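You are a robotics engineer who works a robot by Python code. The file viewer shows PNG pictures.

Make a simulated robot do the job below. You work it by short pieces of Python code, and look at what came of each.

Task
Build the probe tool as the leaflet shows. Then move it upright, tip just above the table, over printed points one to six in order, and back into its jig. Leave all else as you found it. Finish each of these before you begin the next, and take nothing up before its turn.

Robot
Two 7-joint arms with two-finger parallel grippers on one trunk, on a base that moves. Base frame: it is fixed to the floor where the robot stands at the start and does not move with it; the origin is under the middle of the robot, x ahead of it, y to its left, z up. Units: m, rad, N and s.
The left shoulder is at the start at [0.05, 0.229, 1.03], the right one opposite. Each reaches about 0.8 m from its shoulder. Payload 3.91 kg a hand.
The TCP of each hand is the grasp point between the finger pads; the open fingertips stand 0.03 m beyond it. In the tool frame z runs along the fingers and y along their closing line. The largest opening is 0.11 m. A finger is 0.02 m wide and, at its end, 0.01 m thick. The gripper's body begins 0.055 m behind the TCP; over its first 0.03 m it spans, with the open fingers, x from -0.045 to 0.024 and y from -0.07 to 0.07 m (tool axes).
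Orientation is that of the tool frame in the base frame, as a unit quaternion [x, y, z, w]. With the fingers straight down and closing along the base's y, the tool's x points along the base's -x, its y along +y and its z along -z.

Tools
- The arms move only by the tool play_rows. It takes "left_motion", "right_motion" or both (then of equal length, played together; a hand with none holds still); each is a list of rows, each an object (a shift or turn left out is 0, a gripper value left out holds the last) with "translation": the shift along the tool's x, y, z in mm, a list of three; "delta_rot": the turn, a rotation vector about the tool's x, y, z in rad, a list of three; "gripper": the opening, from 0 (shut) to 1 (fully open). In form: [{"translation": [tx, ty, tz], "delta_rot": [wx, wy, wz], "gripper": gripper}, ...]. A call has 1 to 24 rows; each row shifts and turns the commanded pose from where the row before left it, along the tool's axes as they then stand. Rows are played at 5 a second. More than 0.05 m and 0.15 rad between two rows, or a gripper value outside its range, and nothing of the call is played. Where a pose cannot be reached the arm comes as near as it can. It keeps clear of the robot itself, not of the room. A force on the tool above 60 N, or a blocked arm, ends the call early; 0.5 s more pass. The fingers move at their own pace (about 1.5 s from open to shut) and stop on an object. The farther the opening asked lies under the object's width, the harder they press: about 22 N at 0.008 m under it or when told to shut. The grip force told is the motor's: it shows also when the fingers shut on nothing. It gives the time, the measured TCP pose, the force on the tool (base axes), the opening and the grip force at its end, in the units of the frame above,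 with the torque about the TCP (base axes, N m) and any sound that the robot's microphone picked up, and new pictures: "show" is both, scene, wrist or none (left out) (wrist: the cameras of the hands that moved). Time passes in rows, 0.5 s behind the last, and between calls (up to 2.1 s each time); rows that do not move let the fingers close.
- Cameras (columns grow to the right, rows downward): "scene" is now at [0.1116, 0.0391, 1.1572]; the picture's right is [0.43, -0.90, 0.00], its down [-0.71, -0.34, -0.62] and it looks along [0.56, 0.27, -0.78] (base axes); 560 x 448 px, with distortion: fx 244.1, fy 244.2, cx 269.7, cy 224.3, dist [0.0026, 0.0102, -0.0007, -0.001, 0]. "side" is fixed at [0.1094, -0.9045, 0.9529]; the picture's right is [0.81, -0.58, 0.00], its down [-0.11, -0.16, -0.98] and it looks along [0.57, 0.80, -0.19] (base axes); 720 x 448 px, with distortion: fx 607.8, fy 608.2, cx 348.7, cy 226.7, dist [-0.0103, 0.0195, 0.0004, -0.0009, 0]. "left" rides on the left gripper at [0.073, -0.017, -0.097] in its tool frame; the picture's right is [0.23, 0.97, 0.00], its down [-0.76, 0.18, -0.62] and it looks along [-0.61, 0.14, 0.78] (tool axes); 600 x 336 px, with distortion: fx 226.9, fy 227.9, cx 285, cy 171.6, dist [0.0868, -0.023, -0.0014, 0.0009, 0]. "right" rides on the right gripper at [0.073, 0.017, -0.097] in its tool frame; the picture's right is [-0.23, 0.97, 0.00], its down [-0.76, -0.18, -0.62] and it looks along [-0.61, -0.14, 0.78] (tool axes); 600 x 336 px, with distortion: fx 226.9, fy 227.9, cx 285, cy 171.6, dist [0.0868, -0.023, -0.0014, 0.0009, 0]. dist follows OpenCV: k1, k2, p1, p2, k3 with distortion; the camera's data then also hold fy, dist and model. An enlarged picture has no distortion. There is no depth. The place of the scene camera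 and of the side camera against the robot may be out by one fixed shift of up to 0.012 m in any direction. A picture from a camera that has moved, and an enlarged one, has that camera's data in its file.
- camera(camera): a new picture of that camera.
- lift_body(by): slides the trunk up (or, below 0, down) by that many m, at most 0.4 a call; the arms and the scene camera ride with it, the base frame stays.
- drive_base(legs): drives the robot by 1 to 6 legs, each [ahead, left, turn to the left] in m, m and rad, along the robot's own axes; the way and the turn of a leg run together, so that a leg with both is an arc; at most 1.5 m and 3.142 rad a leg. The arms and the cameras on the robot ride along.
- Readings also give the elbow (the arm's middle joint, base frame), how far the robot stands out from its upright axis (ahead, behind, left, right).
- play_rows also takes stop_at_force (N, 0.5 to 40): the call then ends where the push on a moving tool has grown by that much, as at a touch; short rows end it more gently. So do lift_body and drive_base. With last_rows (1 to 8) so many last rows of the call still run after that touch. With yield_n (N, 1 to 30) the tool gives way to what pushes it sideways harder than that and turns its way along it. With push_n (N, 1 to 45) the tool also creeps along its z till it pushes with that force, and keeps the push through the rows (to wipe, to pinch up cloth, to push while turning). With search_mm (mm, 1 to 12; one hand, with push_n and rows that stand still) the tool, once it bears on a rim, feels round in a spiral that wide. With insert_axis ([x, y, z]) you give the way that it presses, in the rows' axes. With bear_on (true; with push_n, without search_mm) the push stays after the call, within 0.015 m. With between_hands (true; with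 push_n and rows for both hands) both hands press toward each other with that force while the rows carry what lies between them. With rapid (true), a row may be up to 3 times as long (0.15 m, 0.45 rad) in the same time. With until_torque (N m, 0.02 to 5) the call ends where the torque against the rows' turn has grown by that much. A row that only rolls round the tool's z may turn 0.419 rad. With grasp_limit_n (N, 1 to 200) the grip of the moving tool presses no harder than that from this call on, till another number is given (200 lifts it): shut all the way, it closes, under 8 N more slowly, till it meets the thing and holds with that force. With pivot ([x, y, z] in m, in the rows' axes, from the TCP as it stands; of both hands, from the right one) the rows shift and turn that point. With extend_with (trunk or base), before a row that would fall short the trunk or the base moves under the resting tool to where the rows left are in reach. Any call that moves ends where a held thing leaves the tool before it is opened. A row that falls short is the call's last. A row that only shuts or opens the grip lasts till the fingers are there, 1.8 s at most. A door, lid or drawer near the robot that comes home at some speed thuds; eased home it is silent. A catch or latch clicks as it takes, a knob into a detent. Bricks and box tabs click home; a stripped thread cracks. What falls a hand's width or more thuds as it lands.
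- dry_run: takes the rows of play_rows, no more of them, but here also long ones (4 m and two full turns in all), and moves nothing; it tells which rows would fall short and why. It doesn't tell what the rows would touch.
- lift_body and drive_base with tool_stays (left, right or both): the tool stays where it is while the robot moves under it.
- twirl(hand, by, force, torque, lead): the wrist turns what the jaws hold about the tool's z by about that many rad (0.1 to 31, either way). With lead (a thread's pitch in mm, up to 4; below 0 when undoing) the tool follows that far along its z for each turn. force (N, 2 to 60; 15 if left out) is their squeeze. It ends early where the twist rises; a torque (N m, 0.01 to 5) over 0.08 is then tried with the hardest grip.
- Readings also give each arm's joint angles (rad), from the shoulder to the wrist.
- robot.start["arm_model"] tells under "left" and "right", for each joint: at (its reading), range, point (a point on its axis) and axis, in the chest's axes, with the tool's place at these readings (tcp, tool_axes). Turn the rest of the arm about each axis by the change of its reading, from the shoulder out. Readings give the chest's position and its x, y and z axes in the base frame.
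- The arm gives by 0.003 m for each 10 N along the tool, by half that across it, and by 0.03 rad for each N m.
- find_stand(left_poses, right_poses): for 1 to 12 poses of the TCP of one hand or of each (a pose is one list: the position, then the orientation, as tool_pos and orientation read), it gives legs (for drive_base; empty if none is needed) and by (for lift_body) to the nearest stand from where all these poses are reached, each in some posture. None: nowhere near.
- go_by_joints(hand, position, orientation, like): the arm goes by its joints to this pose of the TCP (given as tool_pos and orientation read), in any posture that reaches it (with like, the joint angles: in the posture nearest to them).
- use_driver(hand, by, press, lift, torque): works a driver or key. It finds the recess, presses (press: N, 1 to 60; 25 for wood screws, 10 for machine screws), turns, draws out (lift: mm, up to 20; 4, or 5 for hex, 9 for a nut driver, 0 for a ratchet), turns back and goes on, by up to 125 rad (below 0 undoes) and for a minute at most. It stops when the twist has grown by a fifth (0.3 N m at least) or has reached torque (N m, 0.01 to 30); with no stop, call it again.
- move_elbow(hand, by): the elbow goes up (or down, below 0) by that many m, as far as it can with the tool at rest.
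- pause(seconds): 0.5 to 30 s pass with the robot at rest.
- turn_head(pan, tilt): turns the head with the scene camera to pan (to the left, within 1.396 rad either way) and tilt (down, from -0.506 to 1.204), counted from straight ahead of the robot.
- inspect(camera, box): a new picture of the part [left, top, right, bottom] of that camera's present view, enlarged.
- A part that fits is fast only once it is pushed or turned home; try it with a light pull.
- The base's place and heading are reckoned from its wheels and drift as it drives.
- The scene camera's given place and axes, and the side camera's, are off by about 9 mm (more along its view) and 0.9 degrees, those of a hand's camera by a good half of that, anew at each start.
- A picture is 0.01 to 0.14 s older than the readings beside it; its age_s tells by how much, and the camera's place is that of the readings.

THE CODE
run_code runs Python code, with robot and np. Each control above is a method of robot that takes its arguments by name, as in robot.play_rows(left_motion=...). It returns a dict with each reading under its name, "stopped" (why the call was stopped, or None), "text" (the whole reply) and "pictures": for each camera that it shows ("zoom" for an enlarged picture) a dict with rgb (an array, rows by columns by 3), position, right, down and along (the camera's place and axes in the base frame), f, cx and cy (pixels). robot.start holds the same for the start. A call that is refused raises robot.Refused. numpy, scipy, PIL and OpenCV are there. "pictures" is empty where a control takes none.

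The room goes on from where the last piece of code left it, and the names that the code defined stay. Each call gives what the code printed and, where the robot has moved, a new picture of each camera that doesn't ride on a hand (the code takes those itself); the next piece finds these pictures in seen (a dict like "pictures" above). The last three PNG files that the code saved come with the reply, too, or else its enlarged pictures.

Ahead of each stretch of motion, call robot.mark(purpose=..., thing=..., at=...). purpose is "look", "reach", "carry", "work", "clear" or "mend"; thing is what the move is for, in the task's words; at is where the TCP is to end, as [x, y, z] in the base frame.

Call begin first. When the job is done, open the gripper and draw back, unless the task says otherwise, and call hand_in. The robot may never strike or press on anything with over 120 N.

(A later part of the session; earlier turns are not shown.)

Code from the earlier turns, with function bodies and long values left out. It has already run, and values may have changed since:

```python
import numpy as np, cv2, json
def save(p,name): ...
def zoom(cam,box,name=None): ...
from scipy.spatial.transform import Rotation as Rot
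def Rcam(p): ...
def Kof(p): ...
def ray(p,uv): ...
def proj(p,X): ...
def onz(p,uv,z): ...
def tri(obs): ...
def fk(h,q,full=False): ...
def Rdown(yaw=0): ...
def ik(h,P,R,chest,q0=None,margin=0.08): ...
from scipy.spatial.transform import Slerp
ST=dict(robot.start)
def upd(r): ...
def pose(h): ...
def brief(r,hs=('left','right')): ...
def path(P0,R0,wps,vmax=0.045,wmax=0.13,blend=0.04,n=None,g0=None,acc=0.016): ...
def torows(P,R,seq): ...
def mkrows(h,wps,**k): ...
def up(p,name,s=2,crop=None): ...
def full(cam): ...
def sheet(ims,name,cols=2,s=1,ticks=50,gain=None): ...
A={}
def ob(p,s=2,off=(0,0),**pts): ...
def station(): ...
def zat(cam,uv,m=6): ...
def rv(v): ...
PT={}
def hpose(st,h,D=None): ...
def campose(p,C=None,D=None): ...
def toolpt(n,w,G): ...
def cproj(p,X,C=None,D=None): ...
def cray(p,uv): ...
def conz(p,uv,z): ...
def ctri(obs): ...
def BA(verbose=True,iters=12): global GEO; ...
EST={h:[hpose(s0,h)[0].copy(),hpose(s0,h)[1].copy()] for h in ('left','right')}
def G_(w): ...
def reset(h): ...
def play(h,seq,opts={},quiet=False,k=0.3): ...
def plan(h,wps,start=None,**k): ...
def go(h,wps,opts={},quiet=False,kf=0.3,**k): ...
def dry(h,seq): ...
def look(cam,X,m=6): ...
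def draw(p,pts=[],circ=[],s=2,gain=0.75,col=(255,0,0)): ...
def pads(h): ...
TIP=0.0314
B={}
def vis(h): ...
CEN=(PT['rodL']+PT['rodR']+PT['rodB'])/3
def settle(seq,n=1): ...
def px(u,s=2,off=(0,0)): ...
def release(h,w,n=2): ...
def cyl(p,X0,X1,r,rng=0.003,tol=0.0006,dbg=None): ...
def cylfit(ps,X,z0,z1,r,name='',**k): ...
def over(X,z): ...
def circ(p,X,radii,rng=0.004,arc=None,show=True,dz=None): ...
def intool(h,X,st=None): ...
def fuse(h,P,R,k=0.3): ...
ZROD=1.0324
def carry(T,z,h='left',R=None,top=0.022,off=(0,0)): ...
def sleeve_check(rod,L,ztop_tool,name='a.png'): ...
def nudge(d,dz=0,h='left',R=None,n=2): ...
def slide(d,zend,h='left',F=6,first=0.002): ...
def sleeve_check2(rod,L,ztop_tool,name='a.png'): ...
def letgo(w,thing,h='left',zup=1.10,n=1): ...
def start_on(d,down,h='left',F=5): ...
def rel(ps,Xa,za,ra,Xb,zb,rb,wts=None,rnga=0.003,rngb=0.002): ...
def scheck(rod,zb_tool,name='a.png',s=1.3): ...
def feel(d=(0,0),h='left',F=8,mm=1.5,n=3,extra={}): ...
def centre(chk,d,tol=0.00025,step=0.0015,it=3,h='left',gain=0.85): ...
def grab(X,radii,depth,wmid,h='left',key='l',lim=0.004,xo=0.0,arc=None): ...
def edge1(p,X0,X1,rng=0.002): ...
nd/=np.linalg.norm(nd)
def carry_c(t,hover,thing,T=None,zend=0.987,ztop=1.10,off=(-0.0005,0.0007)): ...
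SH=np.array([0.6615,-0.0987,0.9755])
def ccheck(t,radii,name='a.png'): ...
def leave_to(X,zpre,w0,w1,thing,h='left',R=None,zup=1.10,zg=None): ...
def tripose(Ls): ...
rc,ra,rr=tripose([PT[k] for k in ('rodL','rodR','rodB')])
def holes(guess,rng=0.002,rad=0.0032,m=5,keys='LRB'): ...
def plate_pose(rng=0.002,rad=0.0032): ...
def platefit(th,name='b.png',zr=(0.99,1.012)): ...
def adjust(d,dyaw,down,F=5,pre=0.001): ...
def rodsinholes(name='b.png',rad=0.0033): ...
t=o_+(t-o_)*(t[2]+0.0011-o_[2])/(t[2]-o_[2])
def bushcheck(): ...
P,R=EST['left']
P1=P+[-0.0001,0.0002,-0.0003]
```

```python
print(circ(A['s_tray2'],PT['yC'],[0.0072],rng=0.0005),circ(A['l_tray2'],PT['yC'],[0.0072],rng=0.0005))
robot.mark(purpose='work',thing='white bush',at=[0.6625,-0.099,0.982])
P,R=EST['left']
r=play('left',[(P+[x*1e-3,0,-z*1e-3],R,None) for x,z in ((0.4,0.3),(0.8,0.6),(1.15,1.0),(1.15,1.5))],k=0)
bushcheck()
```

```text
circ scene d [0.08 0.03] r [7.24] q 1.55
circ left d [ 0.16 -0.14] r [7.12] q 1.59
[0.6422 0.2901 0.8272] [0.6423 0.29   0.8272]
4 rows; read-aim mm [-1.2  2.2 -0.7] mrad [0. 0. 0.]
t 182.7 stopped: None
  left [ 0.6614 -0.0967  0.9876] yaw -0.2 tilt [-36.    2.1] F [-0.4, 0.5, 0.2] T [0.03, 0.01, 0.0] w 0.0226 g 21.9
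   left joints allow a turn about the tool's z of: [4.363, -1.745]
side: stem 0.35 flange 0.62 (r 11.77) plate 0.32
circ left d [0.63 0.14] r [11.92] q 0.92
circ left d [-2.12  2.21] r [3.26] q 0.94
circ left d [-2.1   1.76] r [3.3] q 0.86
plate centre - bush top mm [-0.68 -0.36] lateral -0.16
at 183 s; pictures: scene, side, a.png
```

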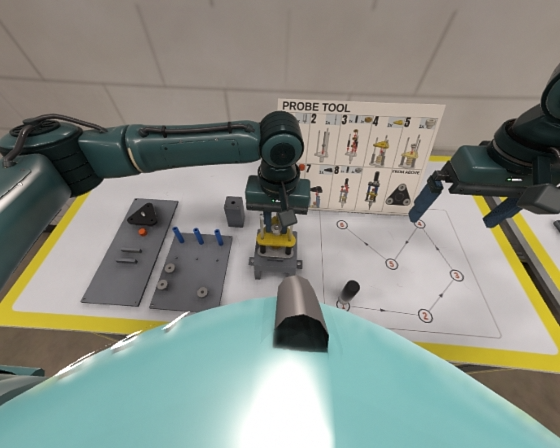

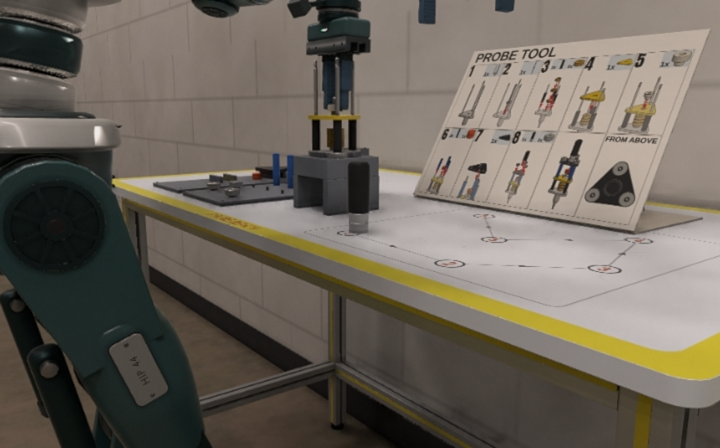

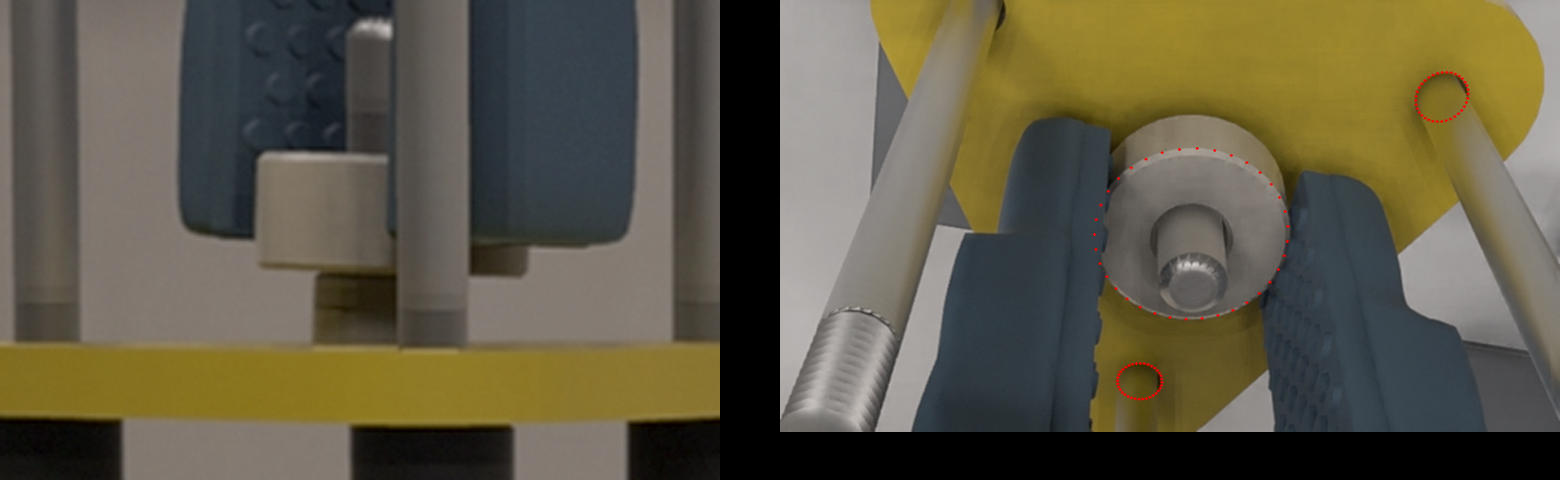

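```python
P,R=EST['left'];piv=P+R@[t[0],0,t[2]+0.014];R1=Rot.from_rotvec([0,-0.03,0]).as_matrix()@R
sl=Slerp([0,1],Rot.from_matrix([R,R1]));seq=[]
for f,z in ((0.35,0.8),(0.7,2),(1,3.5),(1,5.5),(1,7.5),(1,9.5)):
    Ri=sl(f).as_matrix();seq.append((piv-[0,0,z*1e-3]-Ri@[t[0],0,t[2]+0.014],Ri,None))
r=play('left',seq,dict(stop_at_force=12),k=0)
B['d']=look('side',over(CEN,0.96),6);sheet([draw(B['d'],s=1.4)],'a.png',cols=1)
```

```text
6 rows; read-aim mm [1.2 0.3 2.5] mrad [ 2.  8. -0.]
t 184.1 stopped: None
  left [ 0.6627 -0.0986  0.9814] yaw -0.2 tilt [-14.   4.] F [-0.5, 1.0, 6.6] T [-0.04, -0.01, 0.04] w 0.0226 g 22.2
   left joints allow a turn about the tool's z of: [4.363, -1.745]
at 184 s; pictures: scene, side, a.png
```

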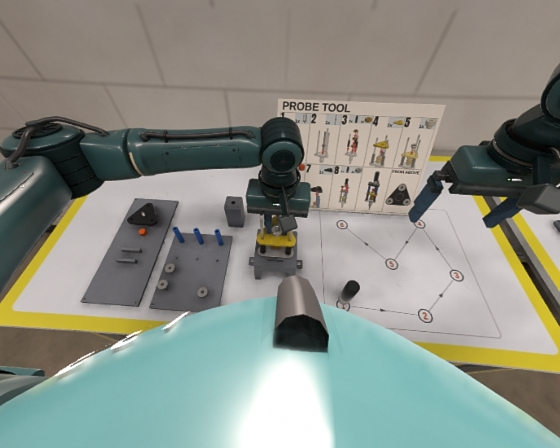

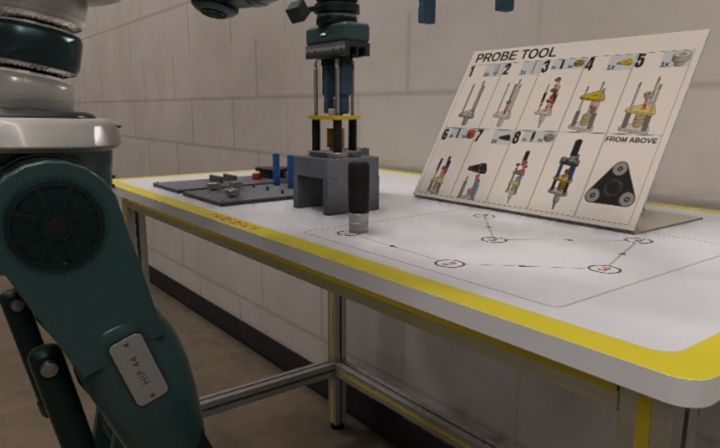

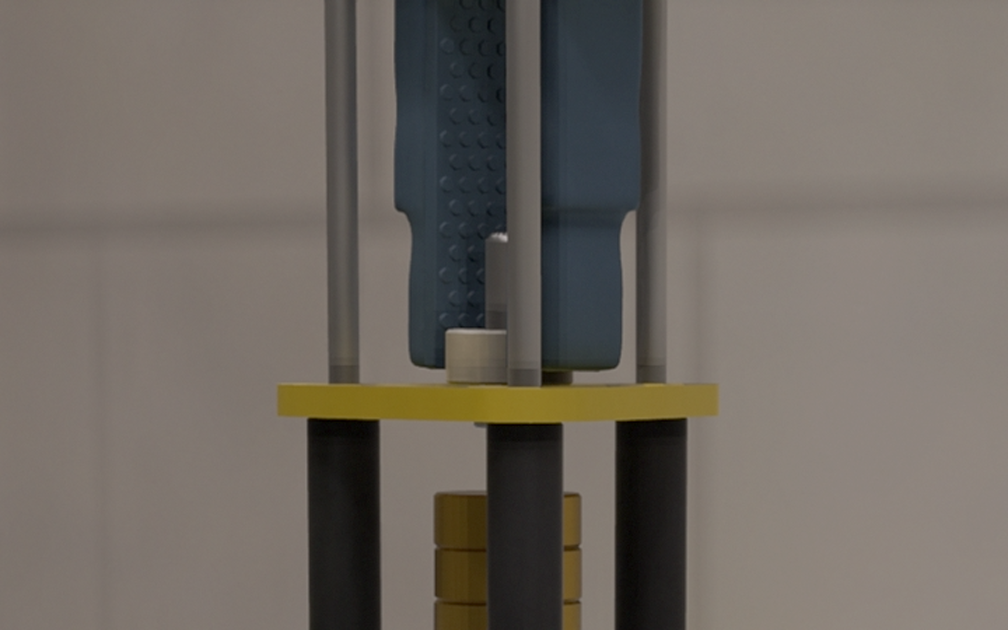

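```python
robot.mark(purpose='clear',thing='white bush',at=[0.662,-0.099,1.10])
P,R=EST['left'];play('left',[(P+[0,0,0.002],R,None),(P+[0,0,0.002],R,G_(0.031))],k=0,quiet=True)
X=PT['cap']
leave_to(X+[-0.001,0,0],X[2]+TIP+0.014,0.031,0.034,'orange cap',zg=X[2]+TIP-0.009)
B['d3']=look('side',over(CEN,0.96),6)
B['l']=look('left',X,5);C=circ(B['l'],X,[0.009]);print(intool('left',C)*1e3)
B['d']=look('side',X);B['s']=look('scene',over(CEN,0.975))
sheet([draw(B['l'],[C],[(C,0.009)],s=1),draw(B['d'],[X,X-[0,0,0.0125]]+pads('left'),s=1),draw(B['s'],[SH],s=1),draw(B['d3'],[SH],s=1)],'b.png',cols=2)
```

```text
22 rows; read-aim mm [ 1.4  2.3 -0.6] mrad [ 0.  2. -6.]
t 189.6 stopped: None
  left [0.7131 0.2843 0.8641] yaw -0.3 tilt [-2.  0.] F [0.0, 0.1, 0.7] T [0.02, 0.01, 0.01] w 0.0331 g 0.1
   left joints allow a turn about the tool's z of: [3.316, -2.618]
circ left d [-1.59  1.  ] r [9.44] q 0.78
[ 1.8571 -1.3523 44.7729]
at 190 s; pictures: scene, side, b.png
```

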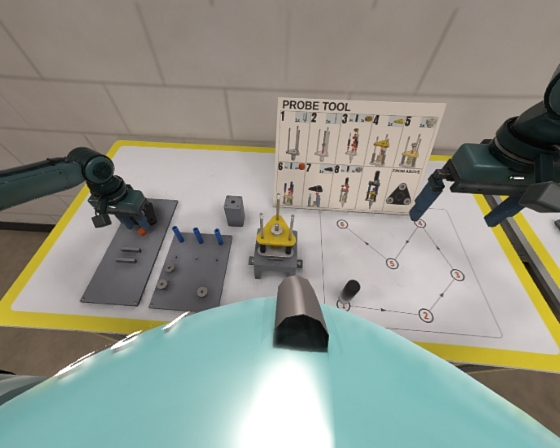

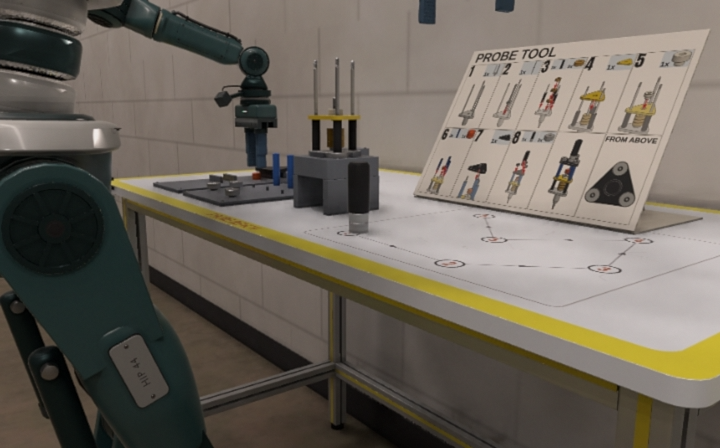

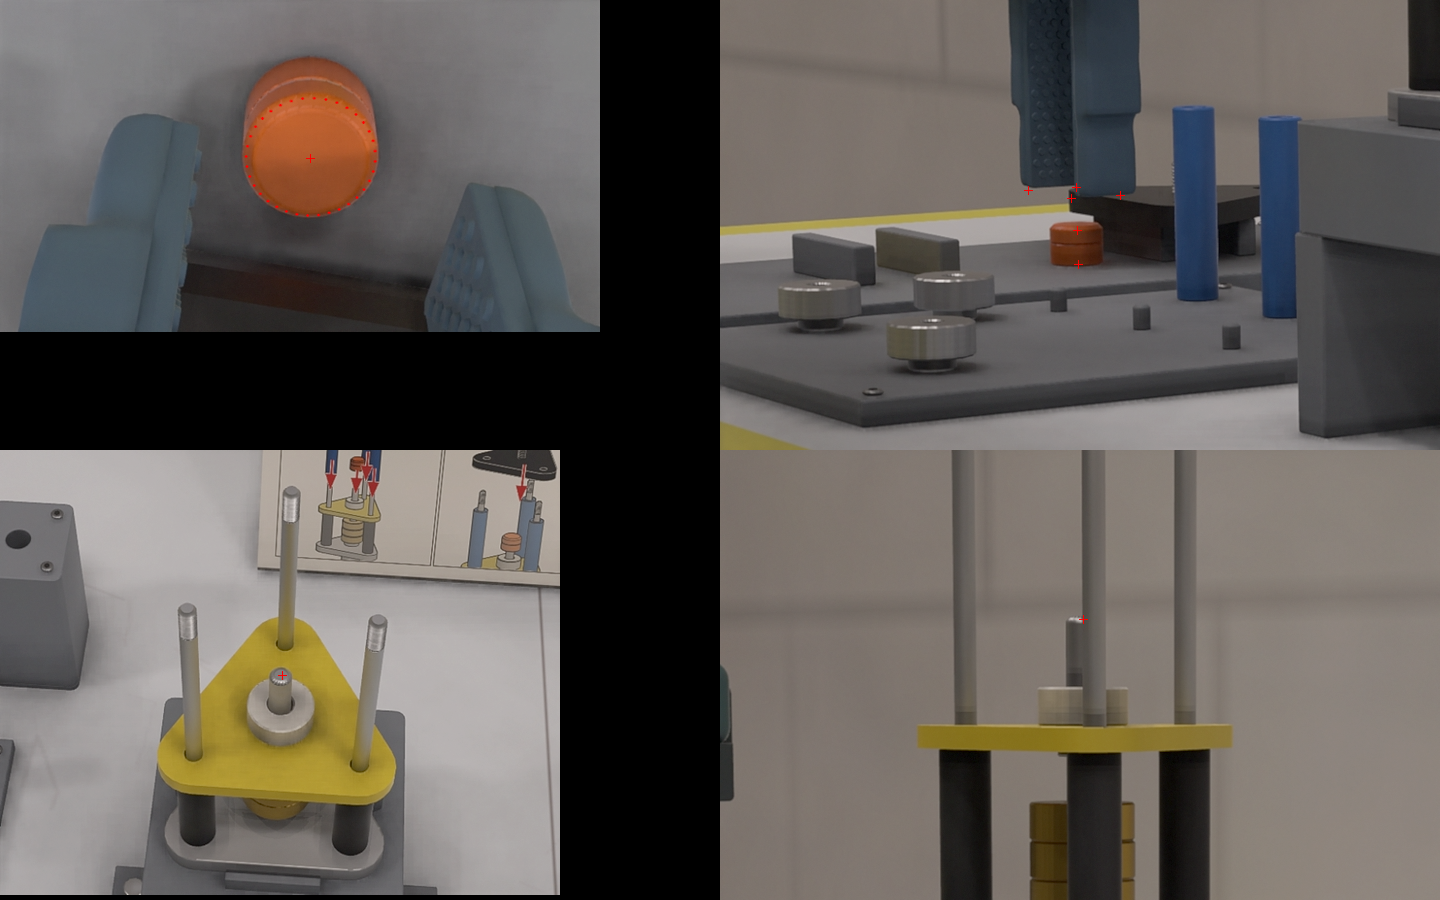

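```python
P,R=EST['left'];dz=0.8415-pose('left')[0][2];E=P+[-0.0016,-0.0012,dz]
seq=plan('left',[(E,Rdown(),G_(0.028))],vmax=0.012,acc=0.005)
play('left',seq+[(seq[-1][0],seq[-1][1],0.0)],k=0.5)
B['d']=look('side',X);B['l']=look('left',X,6)
P,R,_=hpose(station(),'left');Xc=over(P,0.8197)
C=circ(B['l'],Xc,[0.0095],arc=[(-70,70)]);C2=circ(B['l'],Xc+[0,0,0.001],[0.0084]);print(intool('left',C)*1e3,intool('left',C2)*1e3)
sheet([draw(B['l'],[C2],[(C,0.0095),(C2,0.0084)],s=1.3),draw(B['d'],[X,X-[0,0,0.0125]]+pads('left'),s=1)],'b.png',cols=2)
assert 0.017<ST['left_grip_width']<0.021
t=intool('left',C2)
carry_c(t,1.03,'orange cap',off=(-0.0005,0.0003),zend=1.0)
B['l']=look('left',over(SH,0.985),5);B['d']=look('side',over(SH,0.985),6);B['s']=look('scene',over(SH,0.985),6)
sheet([draw(B['l'],[SH],s=1.3),draw(B['d'],[SH]+pads('left'),s=1),draw(B['s'],[SH],s=1)],'a.png',cols=3)
```

```text
6 rows; read-aim mm [ 0.8 -0.5 -0.2] mrad [ 0.  2. -0.]
t 191.2 stopped: None
  left [0.7116 0.2814 0.8416] yaw -0.0 tilt [-2.  0.] F [-1.5, -0.1, 0.5] T [0.02, 0.02, 0.01] w 0.0184 g 21.2
   left joints allow a turn about the tool's z of: [3.316, -2.618]
circ left d [ 0.03 -0.44] r [9.5] q 0.78
circ left d [0.47 0.43] r [8.44] q 0.71
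[-0.0738 -0.44   21.8999] [-0.5118  0.43   20.899 ]
23 rows; read-aim mm [ 0.8  0.  -0.1] mrad [0. 4. 0.]
t 196.0 stopped: None
  left [ 0.6613 -0.0986  1.0299] yaw -0.0 tilt [-4.  0.] F [0.3, -0.2, 0.6] T [0.01, 0.01, 0.03] w 0.0184 g 21.6
   left joints allow a turn about the tool's z of: [4.363, -1.571]
at 196 s; pictures: scene, side, b.png
```

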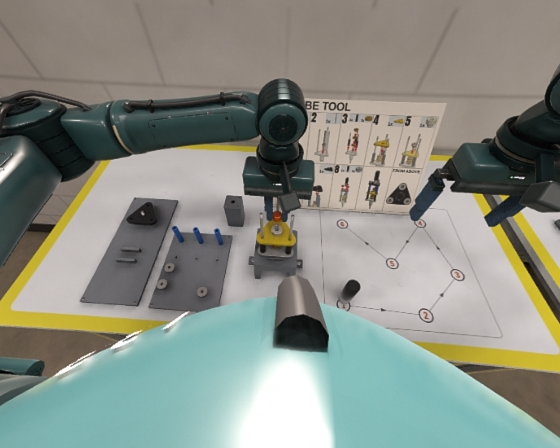

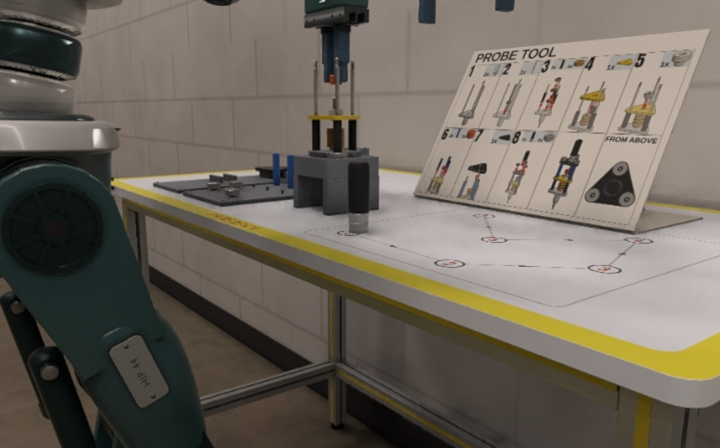

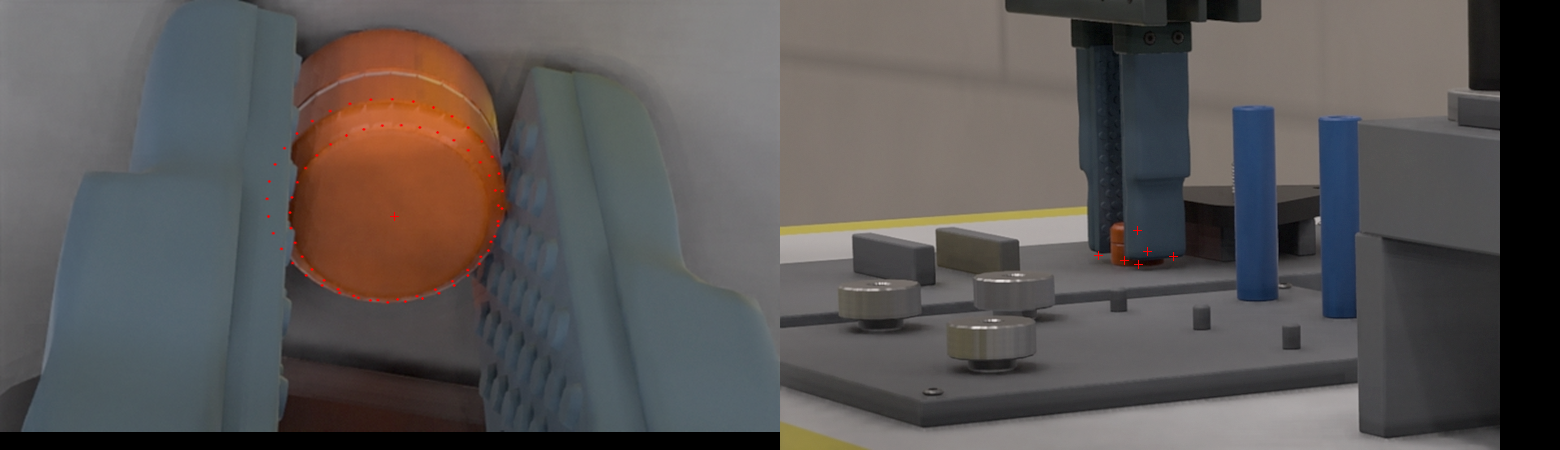

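```python
def capcheck():
    P,R,_=hpose(station(),'left');zb=P[2]-0.0354;B['l']=look('left',over(SH,0.985),5);B['d']=look('side',over(SH,0.985),6)
    n,dc,r1,q=cyl(B['d'],over(SH,zb+0.0008),over(SH,zb+0.0028),0.0095,rng=0.003)
    e=edge1(B['d'],over(SH,0.962)+0.0039*nd,over(SH,0.971)+0.0039*nd,0.002)[1]
    zc=edge1(B['d'],over(SH,zb)+0.003*nd,over(SH,zb)+0.007*nd,0.002)
    print('side: cap %.2f (r %.2f) shaft %.2f; cap bottom z %.4f'%(dc*1e3,r1*1e3,e*1e3,zb+zc[1]*zc[0][2]))
    zb=zb+zc[1]*zc[0][2]
    Cb=circ(B['l'],over(P,zb+0.0005),[0.0095],arc=[(130,250)],rng=0.002);S=circ(B['l'],SH,[0.003,0.004],dz=[0,-0.001],rng=0.003)
    n2,d2,r2,q=cyl(B['l'],over(SH,0.9605),over(SH,0.968),0.004,rng=0.003)
    lat=d2-(Cb-SH)[:2]@n2[:2];d=np.linalg.solve([nd[:2],n2[:2]],[e-dc,lat]);print('lateral %.2f r %.2f'%(lat*1e3,r2*1e3),'circle diff',((S-Cb)[:2]*1e3).round(2),'=> shaft - cap',(d*1e3).round(2))
    sheet([draw(B['l'],[S],[(Cb,0.0095),(S,0.003)],s=1.3),draw(B['d'],[],[(Cb,0.0095)],s=2)[230:660,450:1000]],'c.png',cols=2);return d
d=capcheck()
```

```text
side: cap -0.58 (r 9.32) shaft 0.60; cap bottom z 0.9950
circ left d [ 0.29 -0.05] r [9.5] q 0.79
circ left d [-1.3   0.07] r [2.96 3.8 ] q 1.22
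lateral 0.35 r 4.07 circle diff [-1.39  0.02] => shaft - cap [-1.44 -0.03]
at 196 s; pictures: c.png
```

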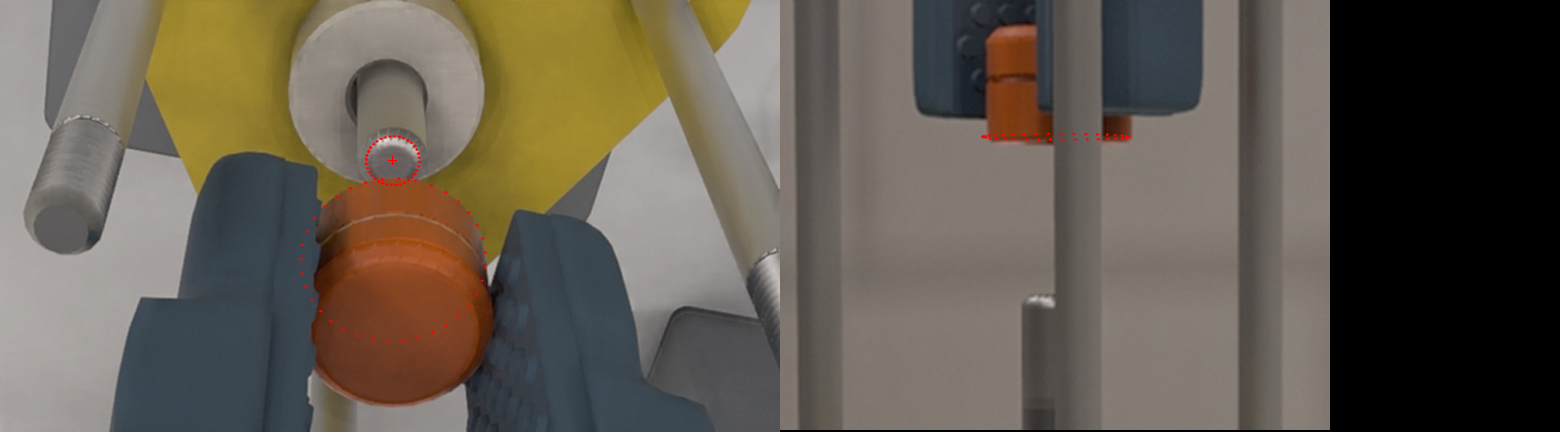

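```python
P,R=EST['left'];play('left',settle(plan('left',[(P+[-0.0012,0,-0.008],),(P+[-0.0012,0,-0.0185],)],vmax=0.008,acc=0.004)),k=0)
def capcheck2():
    P,R,_=hpose(station(),'left');zb=P[2]-0.035;B['l']=look('left',over(SH,0.975),5);B['d']=look('side',over(SH,0.975),6)
    zc=edge1(B['d'],over(SH,zb)+0.0055*nd,over(SH,zb)+0.008*nd,0.002);zb=zb+zc[1]*zc[0][2]
    n,dc,r1,q=cyl(B['d'],over(SH,zb+0.0008),over(SH,zb+0.0028),0.0095,rng=0.003)
    e=edge1(B['d'],over(SH,0.959)+0.0039*nd,over(SH,min(0.971,zb-0.001))+0.0039*nd,0.002)[1]
    print('side: cap %.2f (r %.2f) shaft %.2f; cap bottom z %.4f'%(dc*1e3,r1*1e3,e*1e3,zb))
    Cb=circ(B['l'],over(P,zb+0.0005),[0.0095],arc=[(130,250)],rng=0.002);S=circ(B['l'],over(SH,0.9577),[0.0118],arc=[(100,290)],rng=0.003)
    n2=np.array([-0.27,0.963]);lat=(S-Cb)[:2]@n2;d=np.linalg.solve([nd[:2],n2],[e-dc,lat]);print('lateral (bush) %.2f'%(lat*1e3),'circle diff',((S-Cb)[:2]*1e3).round(2),'=> shaft - cap',(d*1e3).round(2))
    sheet([draw(B['l'],[S],[(Cb,0.0095),(S,0.0118)],s=1.3),draw(B['d'],s=2)[230:660,450:1000]],'c.png',cols=2);return d
d=capcheck2()
```

```text
6 rows; read-aim mm [-0.5 -0.8  0.5] mrad [0. 2. 0.]
t 197.2 stopped: None
  left [ 0.6592 -0.0994  1.0119] yaw -0.0 tilt [-4.  0.] F [0.5, 0.2, -0.4] T [-0.01, 0.01, -0.01] w 0.0184 g 21.5
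   left joints allow a turn about the tool's z of: [4.363, -1.571]
side: cap 0.97 (r 9.32) shaft 0.60; cap bottom z 0.9774
circ left d [ 0.08 -0.08] r [9.46] q 0.98
circ left d [-1.7  -0.77] r [11.84] q 0.89
lateral (bush) -0.13 circle diff [0.52 0.01] => shaft - cap [ 0.45 -0.01]
at 197 s; pictures: scene, side, c.png
```

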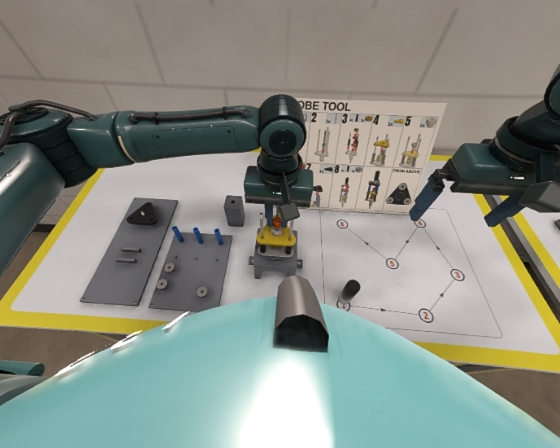

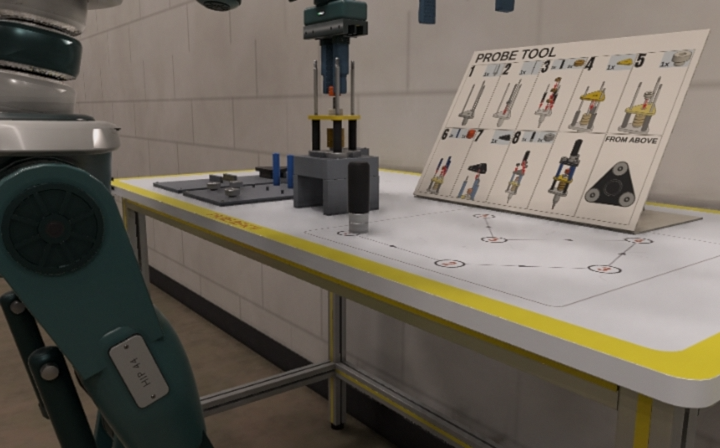

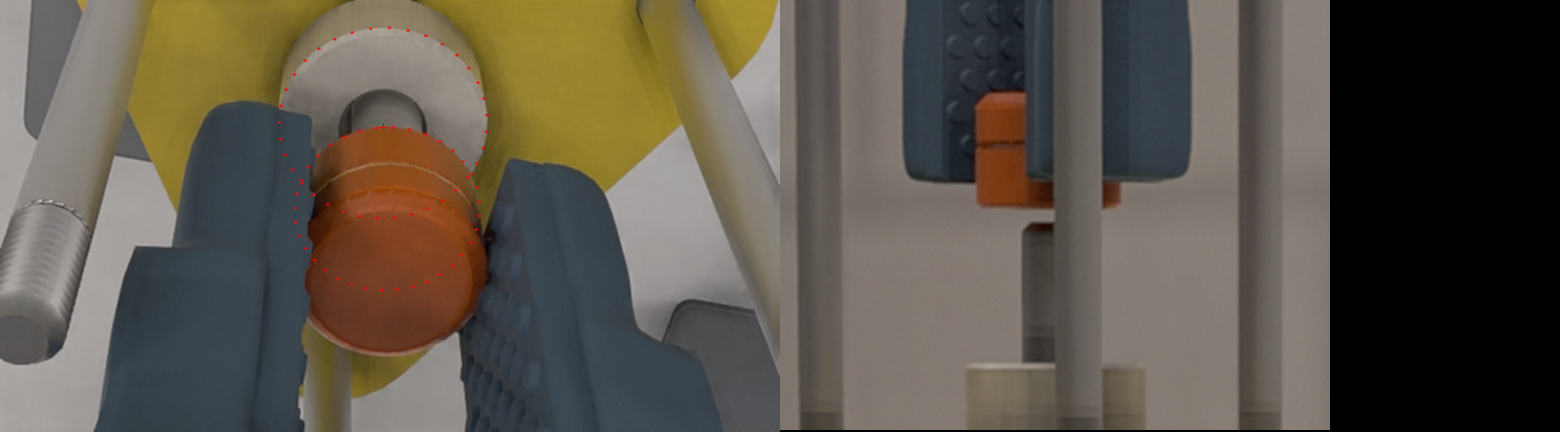

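```python
robot.mark(purpose='work',thing='orange cap',at=[0.66,-0.099,1.0])
P,R=EST['left'];P1=P+[0.00035,0.0002,0]
r=play('left',[(P1-[0,0,z*1e-3],R,None) for z in (0.8,2.5,4.5,6.5,9,11.5,14,16.5)],dict(stop_at_force=12),k=0)
B['d']=look('side',over(SH,0.975),6);sheet([draw(B['d'],s=2)[230:660,450:1000]],'c.png',cols=1)
```

```text
8 rows; read-aim mm [0.6 0.2 6.4] mrad [0. 0. 0.]
t 199.5 stopped: stopped in row 8 (left hand): the force on the tool changed by as much as was asked; the commanded pose now lies on the row's line, as far along as the tool got
  left [ 0.6606 -0.0982  1.0013] yaw -0.0 tilt [-2.  0.] F [-0.6, -0.5, 2.7] T [0.04, -0.02, -0.02] w 0.0184 g 21.8
   left joints allow a turn about the tool's z of: [4.363, -1.571] | heard: snap | stopped in row 8 (left hand): the force on the tool changed by as much as was asked; the commanded pose now lies on the row's line, as far along as the tool got
at 200 s; pictures: scene, side, c.png
```

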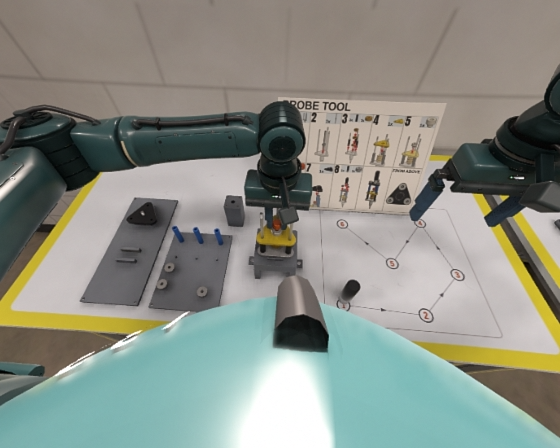

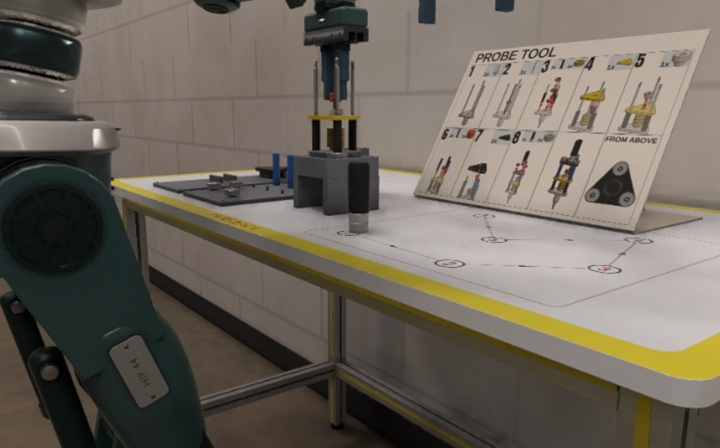

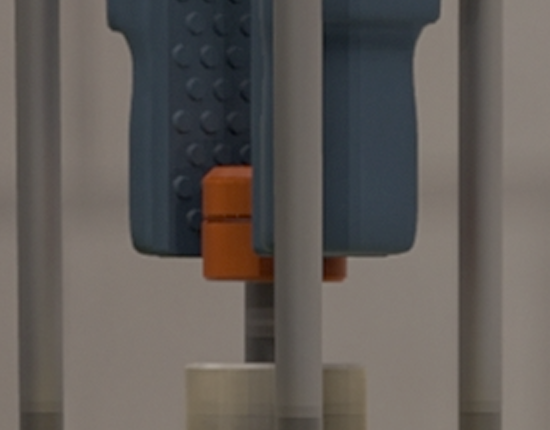

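```python
robot.mark(purpose='clear',thing='orange cap',at=[0.66,-0.099,1.10])
P,R=EST['left'];play('left',[(P+[0,0,0.0008],R,G_(0.027))],k=0,quiet=True)
def fetch_blue(n,rod,w0):
    X=PT[n]
    leave_to(X+[-0.001,0,0],X[2]+TIP+0.004,w0,0.03,'blue sleeve',zg=X[2]+TIP-0.018)
    B['d2']=look('side',over(CEN,0.975),4)
    t,C=grab(X,[0.0035,0.007],0.019,0.022)
    sheet([draw(B['l'],[C],[(C,0.0035)],s=1),draw(B['d2'],s=1)],'b.png',cols=2)
    assert 0.012<ST['left_grip_width']<0.0145
    robot.mark(purpose='carry',thing='blue sleeve',at=[float(v) for v in over(PT[rod],1.025)])
    carry(PT[rod],ZROD+0.064+t[2]+0.004,off=(-0.0008,0.0008))
    return t,scheck(rod,0.064+t[2],s=1)
t,d=fetch_blue('blu3','rodB',0.027)
```

```text
15 rows; read-aim mm [-1.3 -2.  -0. ] mrad [ 4.  4. -2.]
t 203.3 stopped: None
  left [0.6983 0.0545 0.9059] yaw -0.1 tilt [-4.  4.] F [-0.4, -0.2, -1.0] T [0.02, -0.01, 0.02] w 0.0305 g 0.1
   left joints allow a turn about the tool's z of: [4.014, -2.443]
circ left d [-0.9  -0.73] r [3.42 6.88] q 2.24
part - hand mm [ 1.52  1.13 -0.  ]
6 rows; read-aim mm [0.7 0.3 0.3] mrad [ 2.  4. -1.]
t 205.0 stopped: None
  left [0.7012 0.0569 0.8832] yaw -0.1 tilt [-6.  4.] F [0.0, -0.3, -0.5] T [-0.01, 0.01, 0.0] w 0.0134 g 22.0
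   left joints allow a turn about the tool's z of: [4.014, -2.094]
circ left d [0.05 0.17] r [3.42] q 0.82
in tool [ 0.49 -0.28 12.7 ]
15 rows; read-aim mm [-1.4  1.9  0.6] mrad [ 0. -6. -2.]
t 208.2 stopped: None
  left [ 0.6926 -0.0954  1.1137] yaw -0.1 tilt [ 6. -0.] F [0.2, 1.2, -0.6] T [0.0, -0.03, -0.03] w 0.0134 g 21.9
   left joints allow a turn about the tool's z of: [4.363, -1.571]
 scene 0.00 (r 6.87 3.05 q 0.41 0.15); side -1.81 (r 6.87 2.92 q 0.48 0.32); left -1.88 (r 6.97 2.97 q 0.65 0.50); 
  => target - part mm [ 1.36 -1.32] res [-0.56 -0.07  0.27]
at 208 s; pictures: scene, side, b.png, a.png
```

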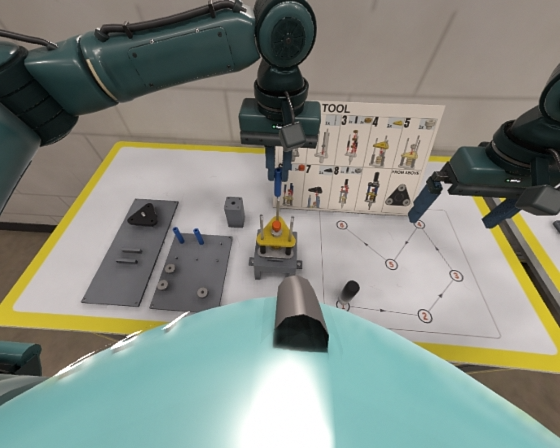

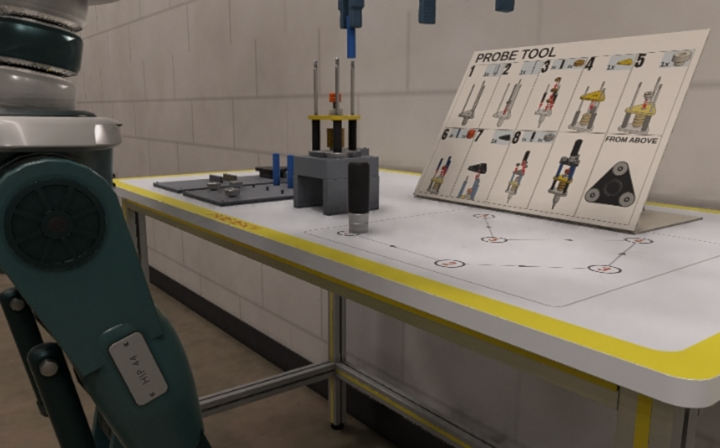

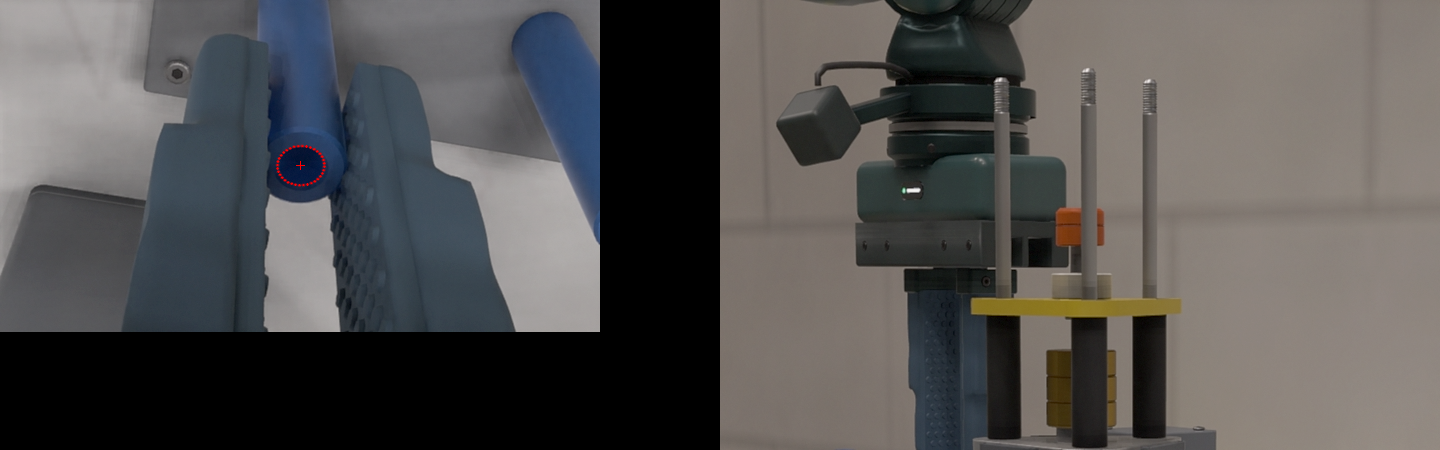

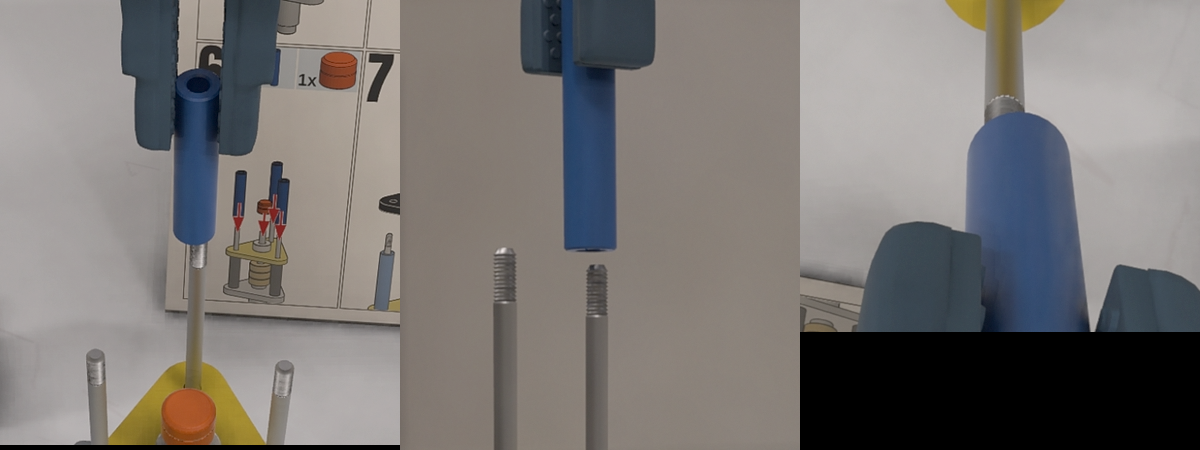

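```python
def scheck(rod,zb_tool,name='a.png',s=1):
    P,R,_=hpose(station(),'left');T=PT[rod];zb=P[2]-zb_tool;W=over(T,zb)
    B['d']=look('side',W+[0,0,0.005]);B['l']=look('left',W);zr=min(zb,T[2])
    d=rel([B['d'],B['l']],P+R@[0,0,zb_tool],(zb+0.003,zb+0.011),0.007,T,(zr-0.036,zr-0.018),0.003,rnga=0.0035,rngb=0.003)
    if name: sheet([draw(B[k],s=s)[:,max(0,int(B[k]['rgb'].shape[1]*s)//2-200):][:,:400] for k in 'dl'],name,cols=3)
    return d
def put_blue(rod,t,d):
    zb=0.064+t[2];gap=pose('left')[0][2]-zb-ZROD
    r=start_on(0.8*np.array(d),gap+0.008)
    d=scheck(rod,zb)
    assert not r['stopped'] and np.abs(d).max()<0.0015
    r=slide(d*0.75,0.9477+zb+0.0005,first=0.0015,F=5)
    if pose('left')[0][2]-zb>1.0:
        d=scheck(rod,zb);r=feel(F=12,mm=2,n=1)
    print('sleeve bottom z',pose('left')[0][2]-zb)
    B['d']=look('side',over(CEN,0.985),4);sheet([draw(B['d'],s=1)],'c.png',cols=1)
put_blue('rodB',t,[0.00106,-0.00166])
```

```text
6 rows; read-aim mm [-1.8  1.3  0.4] mrad [-2. -6. -2.]
t 209.9 stopped: None
  left [ 0.693  -0.0974  1.1009] yaw -0.1 tilt [ 6. -2.] F [0.2, 0.4, -1.1] T [-0.02, 0.01, -0.01] w 0.0134 g 21.8
   left joints allow a turn about the tool's z of: [4.363, -1.571]
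 side -0.56 (r 6.85 2.92 q 0.50 0.32); left -0.35 (r 6.97 2.97 q 0.64 0.54); 
  => target - part mm [ 0.52 -0.23] res [0. 0.]
12 rows; read-aim mm [-0.9  0.4 73.8] mrad [-2. -6.  0.]
t 211.3 stopped: stopped in row 4 (left hand): the force on the tool changed by as much as was asked; the commanded pose now lies on the row's line, as far along as the tool got
  left [ 0.6943 -0.0984  1.0983] yaw -0.0 tilt [ 6. -2.] F [-0.4, 0.0, 0.4] T [0.01, -0.02, -0.04] w 0.0134 g 21.7
   left joints allow a turn about the tool's z of: [4.363, -1.571] | stopped in row 4 (left hand): the force on the tool changed by as much as was asked; the commanded pose now lies on the row's line, as far along as the tool got
 side 0.36 (r 6.87 2.92 q 0.48 0.31); left 0.54 (r 6.95 2.95 q 0.69 0.55); 
  => target - part mm [-0.05  0.54] res [0. 0.]
t 216.8 stopped: stopped in row 1 (left hand): it sank and bears again, or is held from two sides; the commanded pose is now the measured one
  left [ 0.6947 -0.0971  1.0237] yaw -0.1 tilt [12. -2.] F [-2.2, -1.0, 0.4] T [-0.02, 0.04, -0.02] w 0.0134 g 21.9
   left joints allow a turn about the tool's z of: [4.363, -1.745] | the left tool went since the first touch: [0.0014, 0.0003, -0.0729] | stopped in row 1 (left hand): it sank and bears again, or is held from two sides; the commanded pose is now the measured one
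sleeve bottom z 0.9470044846531991
at 217 s; pictures: scene, side, a.png, c.png
```

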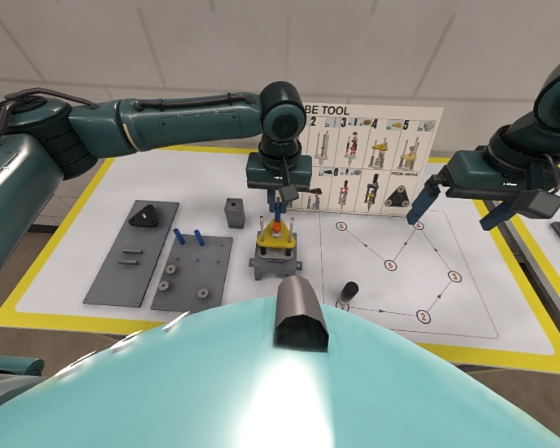

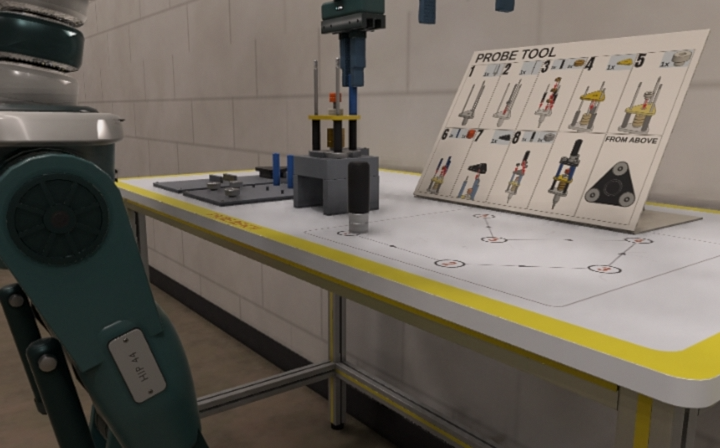

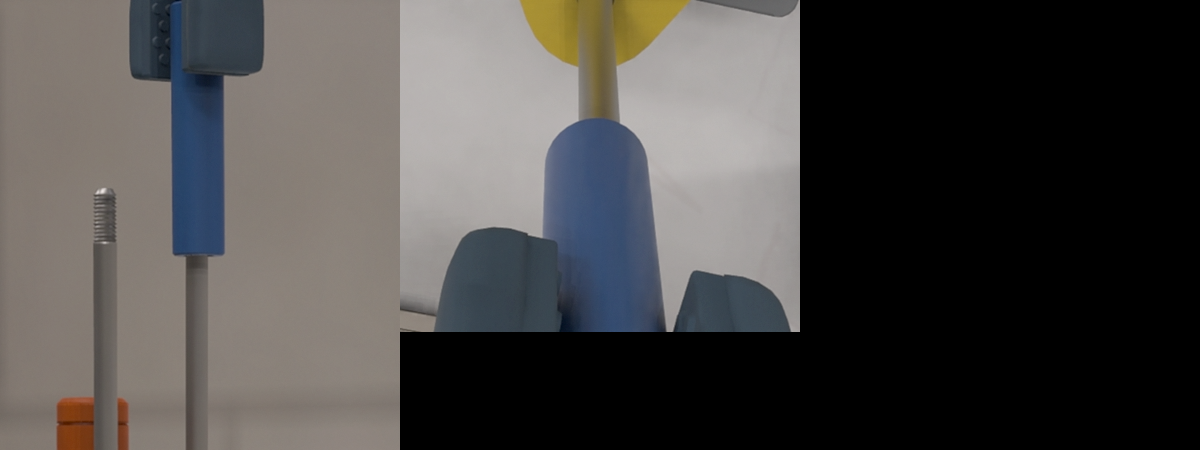

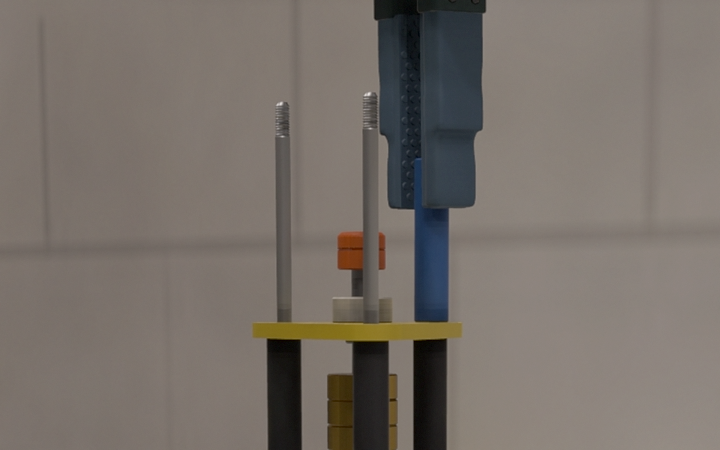

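```python
letgo(0.024,'blue sleeve')
t,d=fetch_blue('blu2','rodR',0.024)
```

```text
15 rows; read-aim mm [ 0.9 -0.7 -2.5] mrad [-4.  4. -2.]
t 220.7 stopped: None
  left [0.6993 0.1107 0.9034] yaw -0.1 tilt [-4. -4.] F [0.4, 0.0, -0.6] T [-0.01, 0.02, 0.01] w 0.03 g 0.1
   left joints allow a turn about the tool's z of: [3.84, -2.094]
circ left d [-1.18 -0.77] r [3.42 6.8 ] q 2.32
part - hand mm [-0.91  0.02 -0.  ]
5 rows; read-aim mm [-0.3 -0.7  0.2] mrad [-0.  2. -1.]
t 222.3 stopped: None
  left [0.6977 0.1104 0.8837] yaw -0.1 tilt [-4. -2.] F [-0.2, -0.1, 0.4] T [0.02, 0.03, -0.01] w 0.013 g 21.5
   left joints allow a turn about the tool's z of: [4.014, -2.094]
circ left d [-0.16 -1.33] r [3.42] q 0.83
in tool [-1.63 -0.34 13.18]
18 rows; read-aim mm [ 0.8 -0.   0.4] mrad [ 0. -2. -2.]
t 226.0 stopped: None
  left [ 0.6446 -0.1283  1.114 ] yaw -0.1 tilt [ 2. -0.] F [-0.8, -0.7, 0.0] T [0.0, 0.0, -0.01] w 0.0129 g 22.0
   left joints allow a turn about the tool's z of: [4.538, -1.396]
 side 1.59 (r 6.87 2.92 q 0.48 0.28); left 0.27 (r 6.80 3.05 q 0.43 0.32); 
  => target - part mm [-2.12 -0.28] res [0. 0.]
at 226 s; pictures: scene, side, b.png, a.png
```

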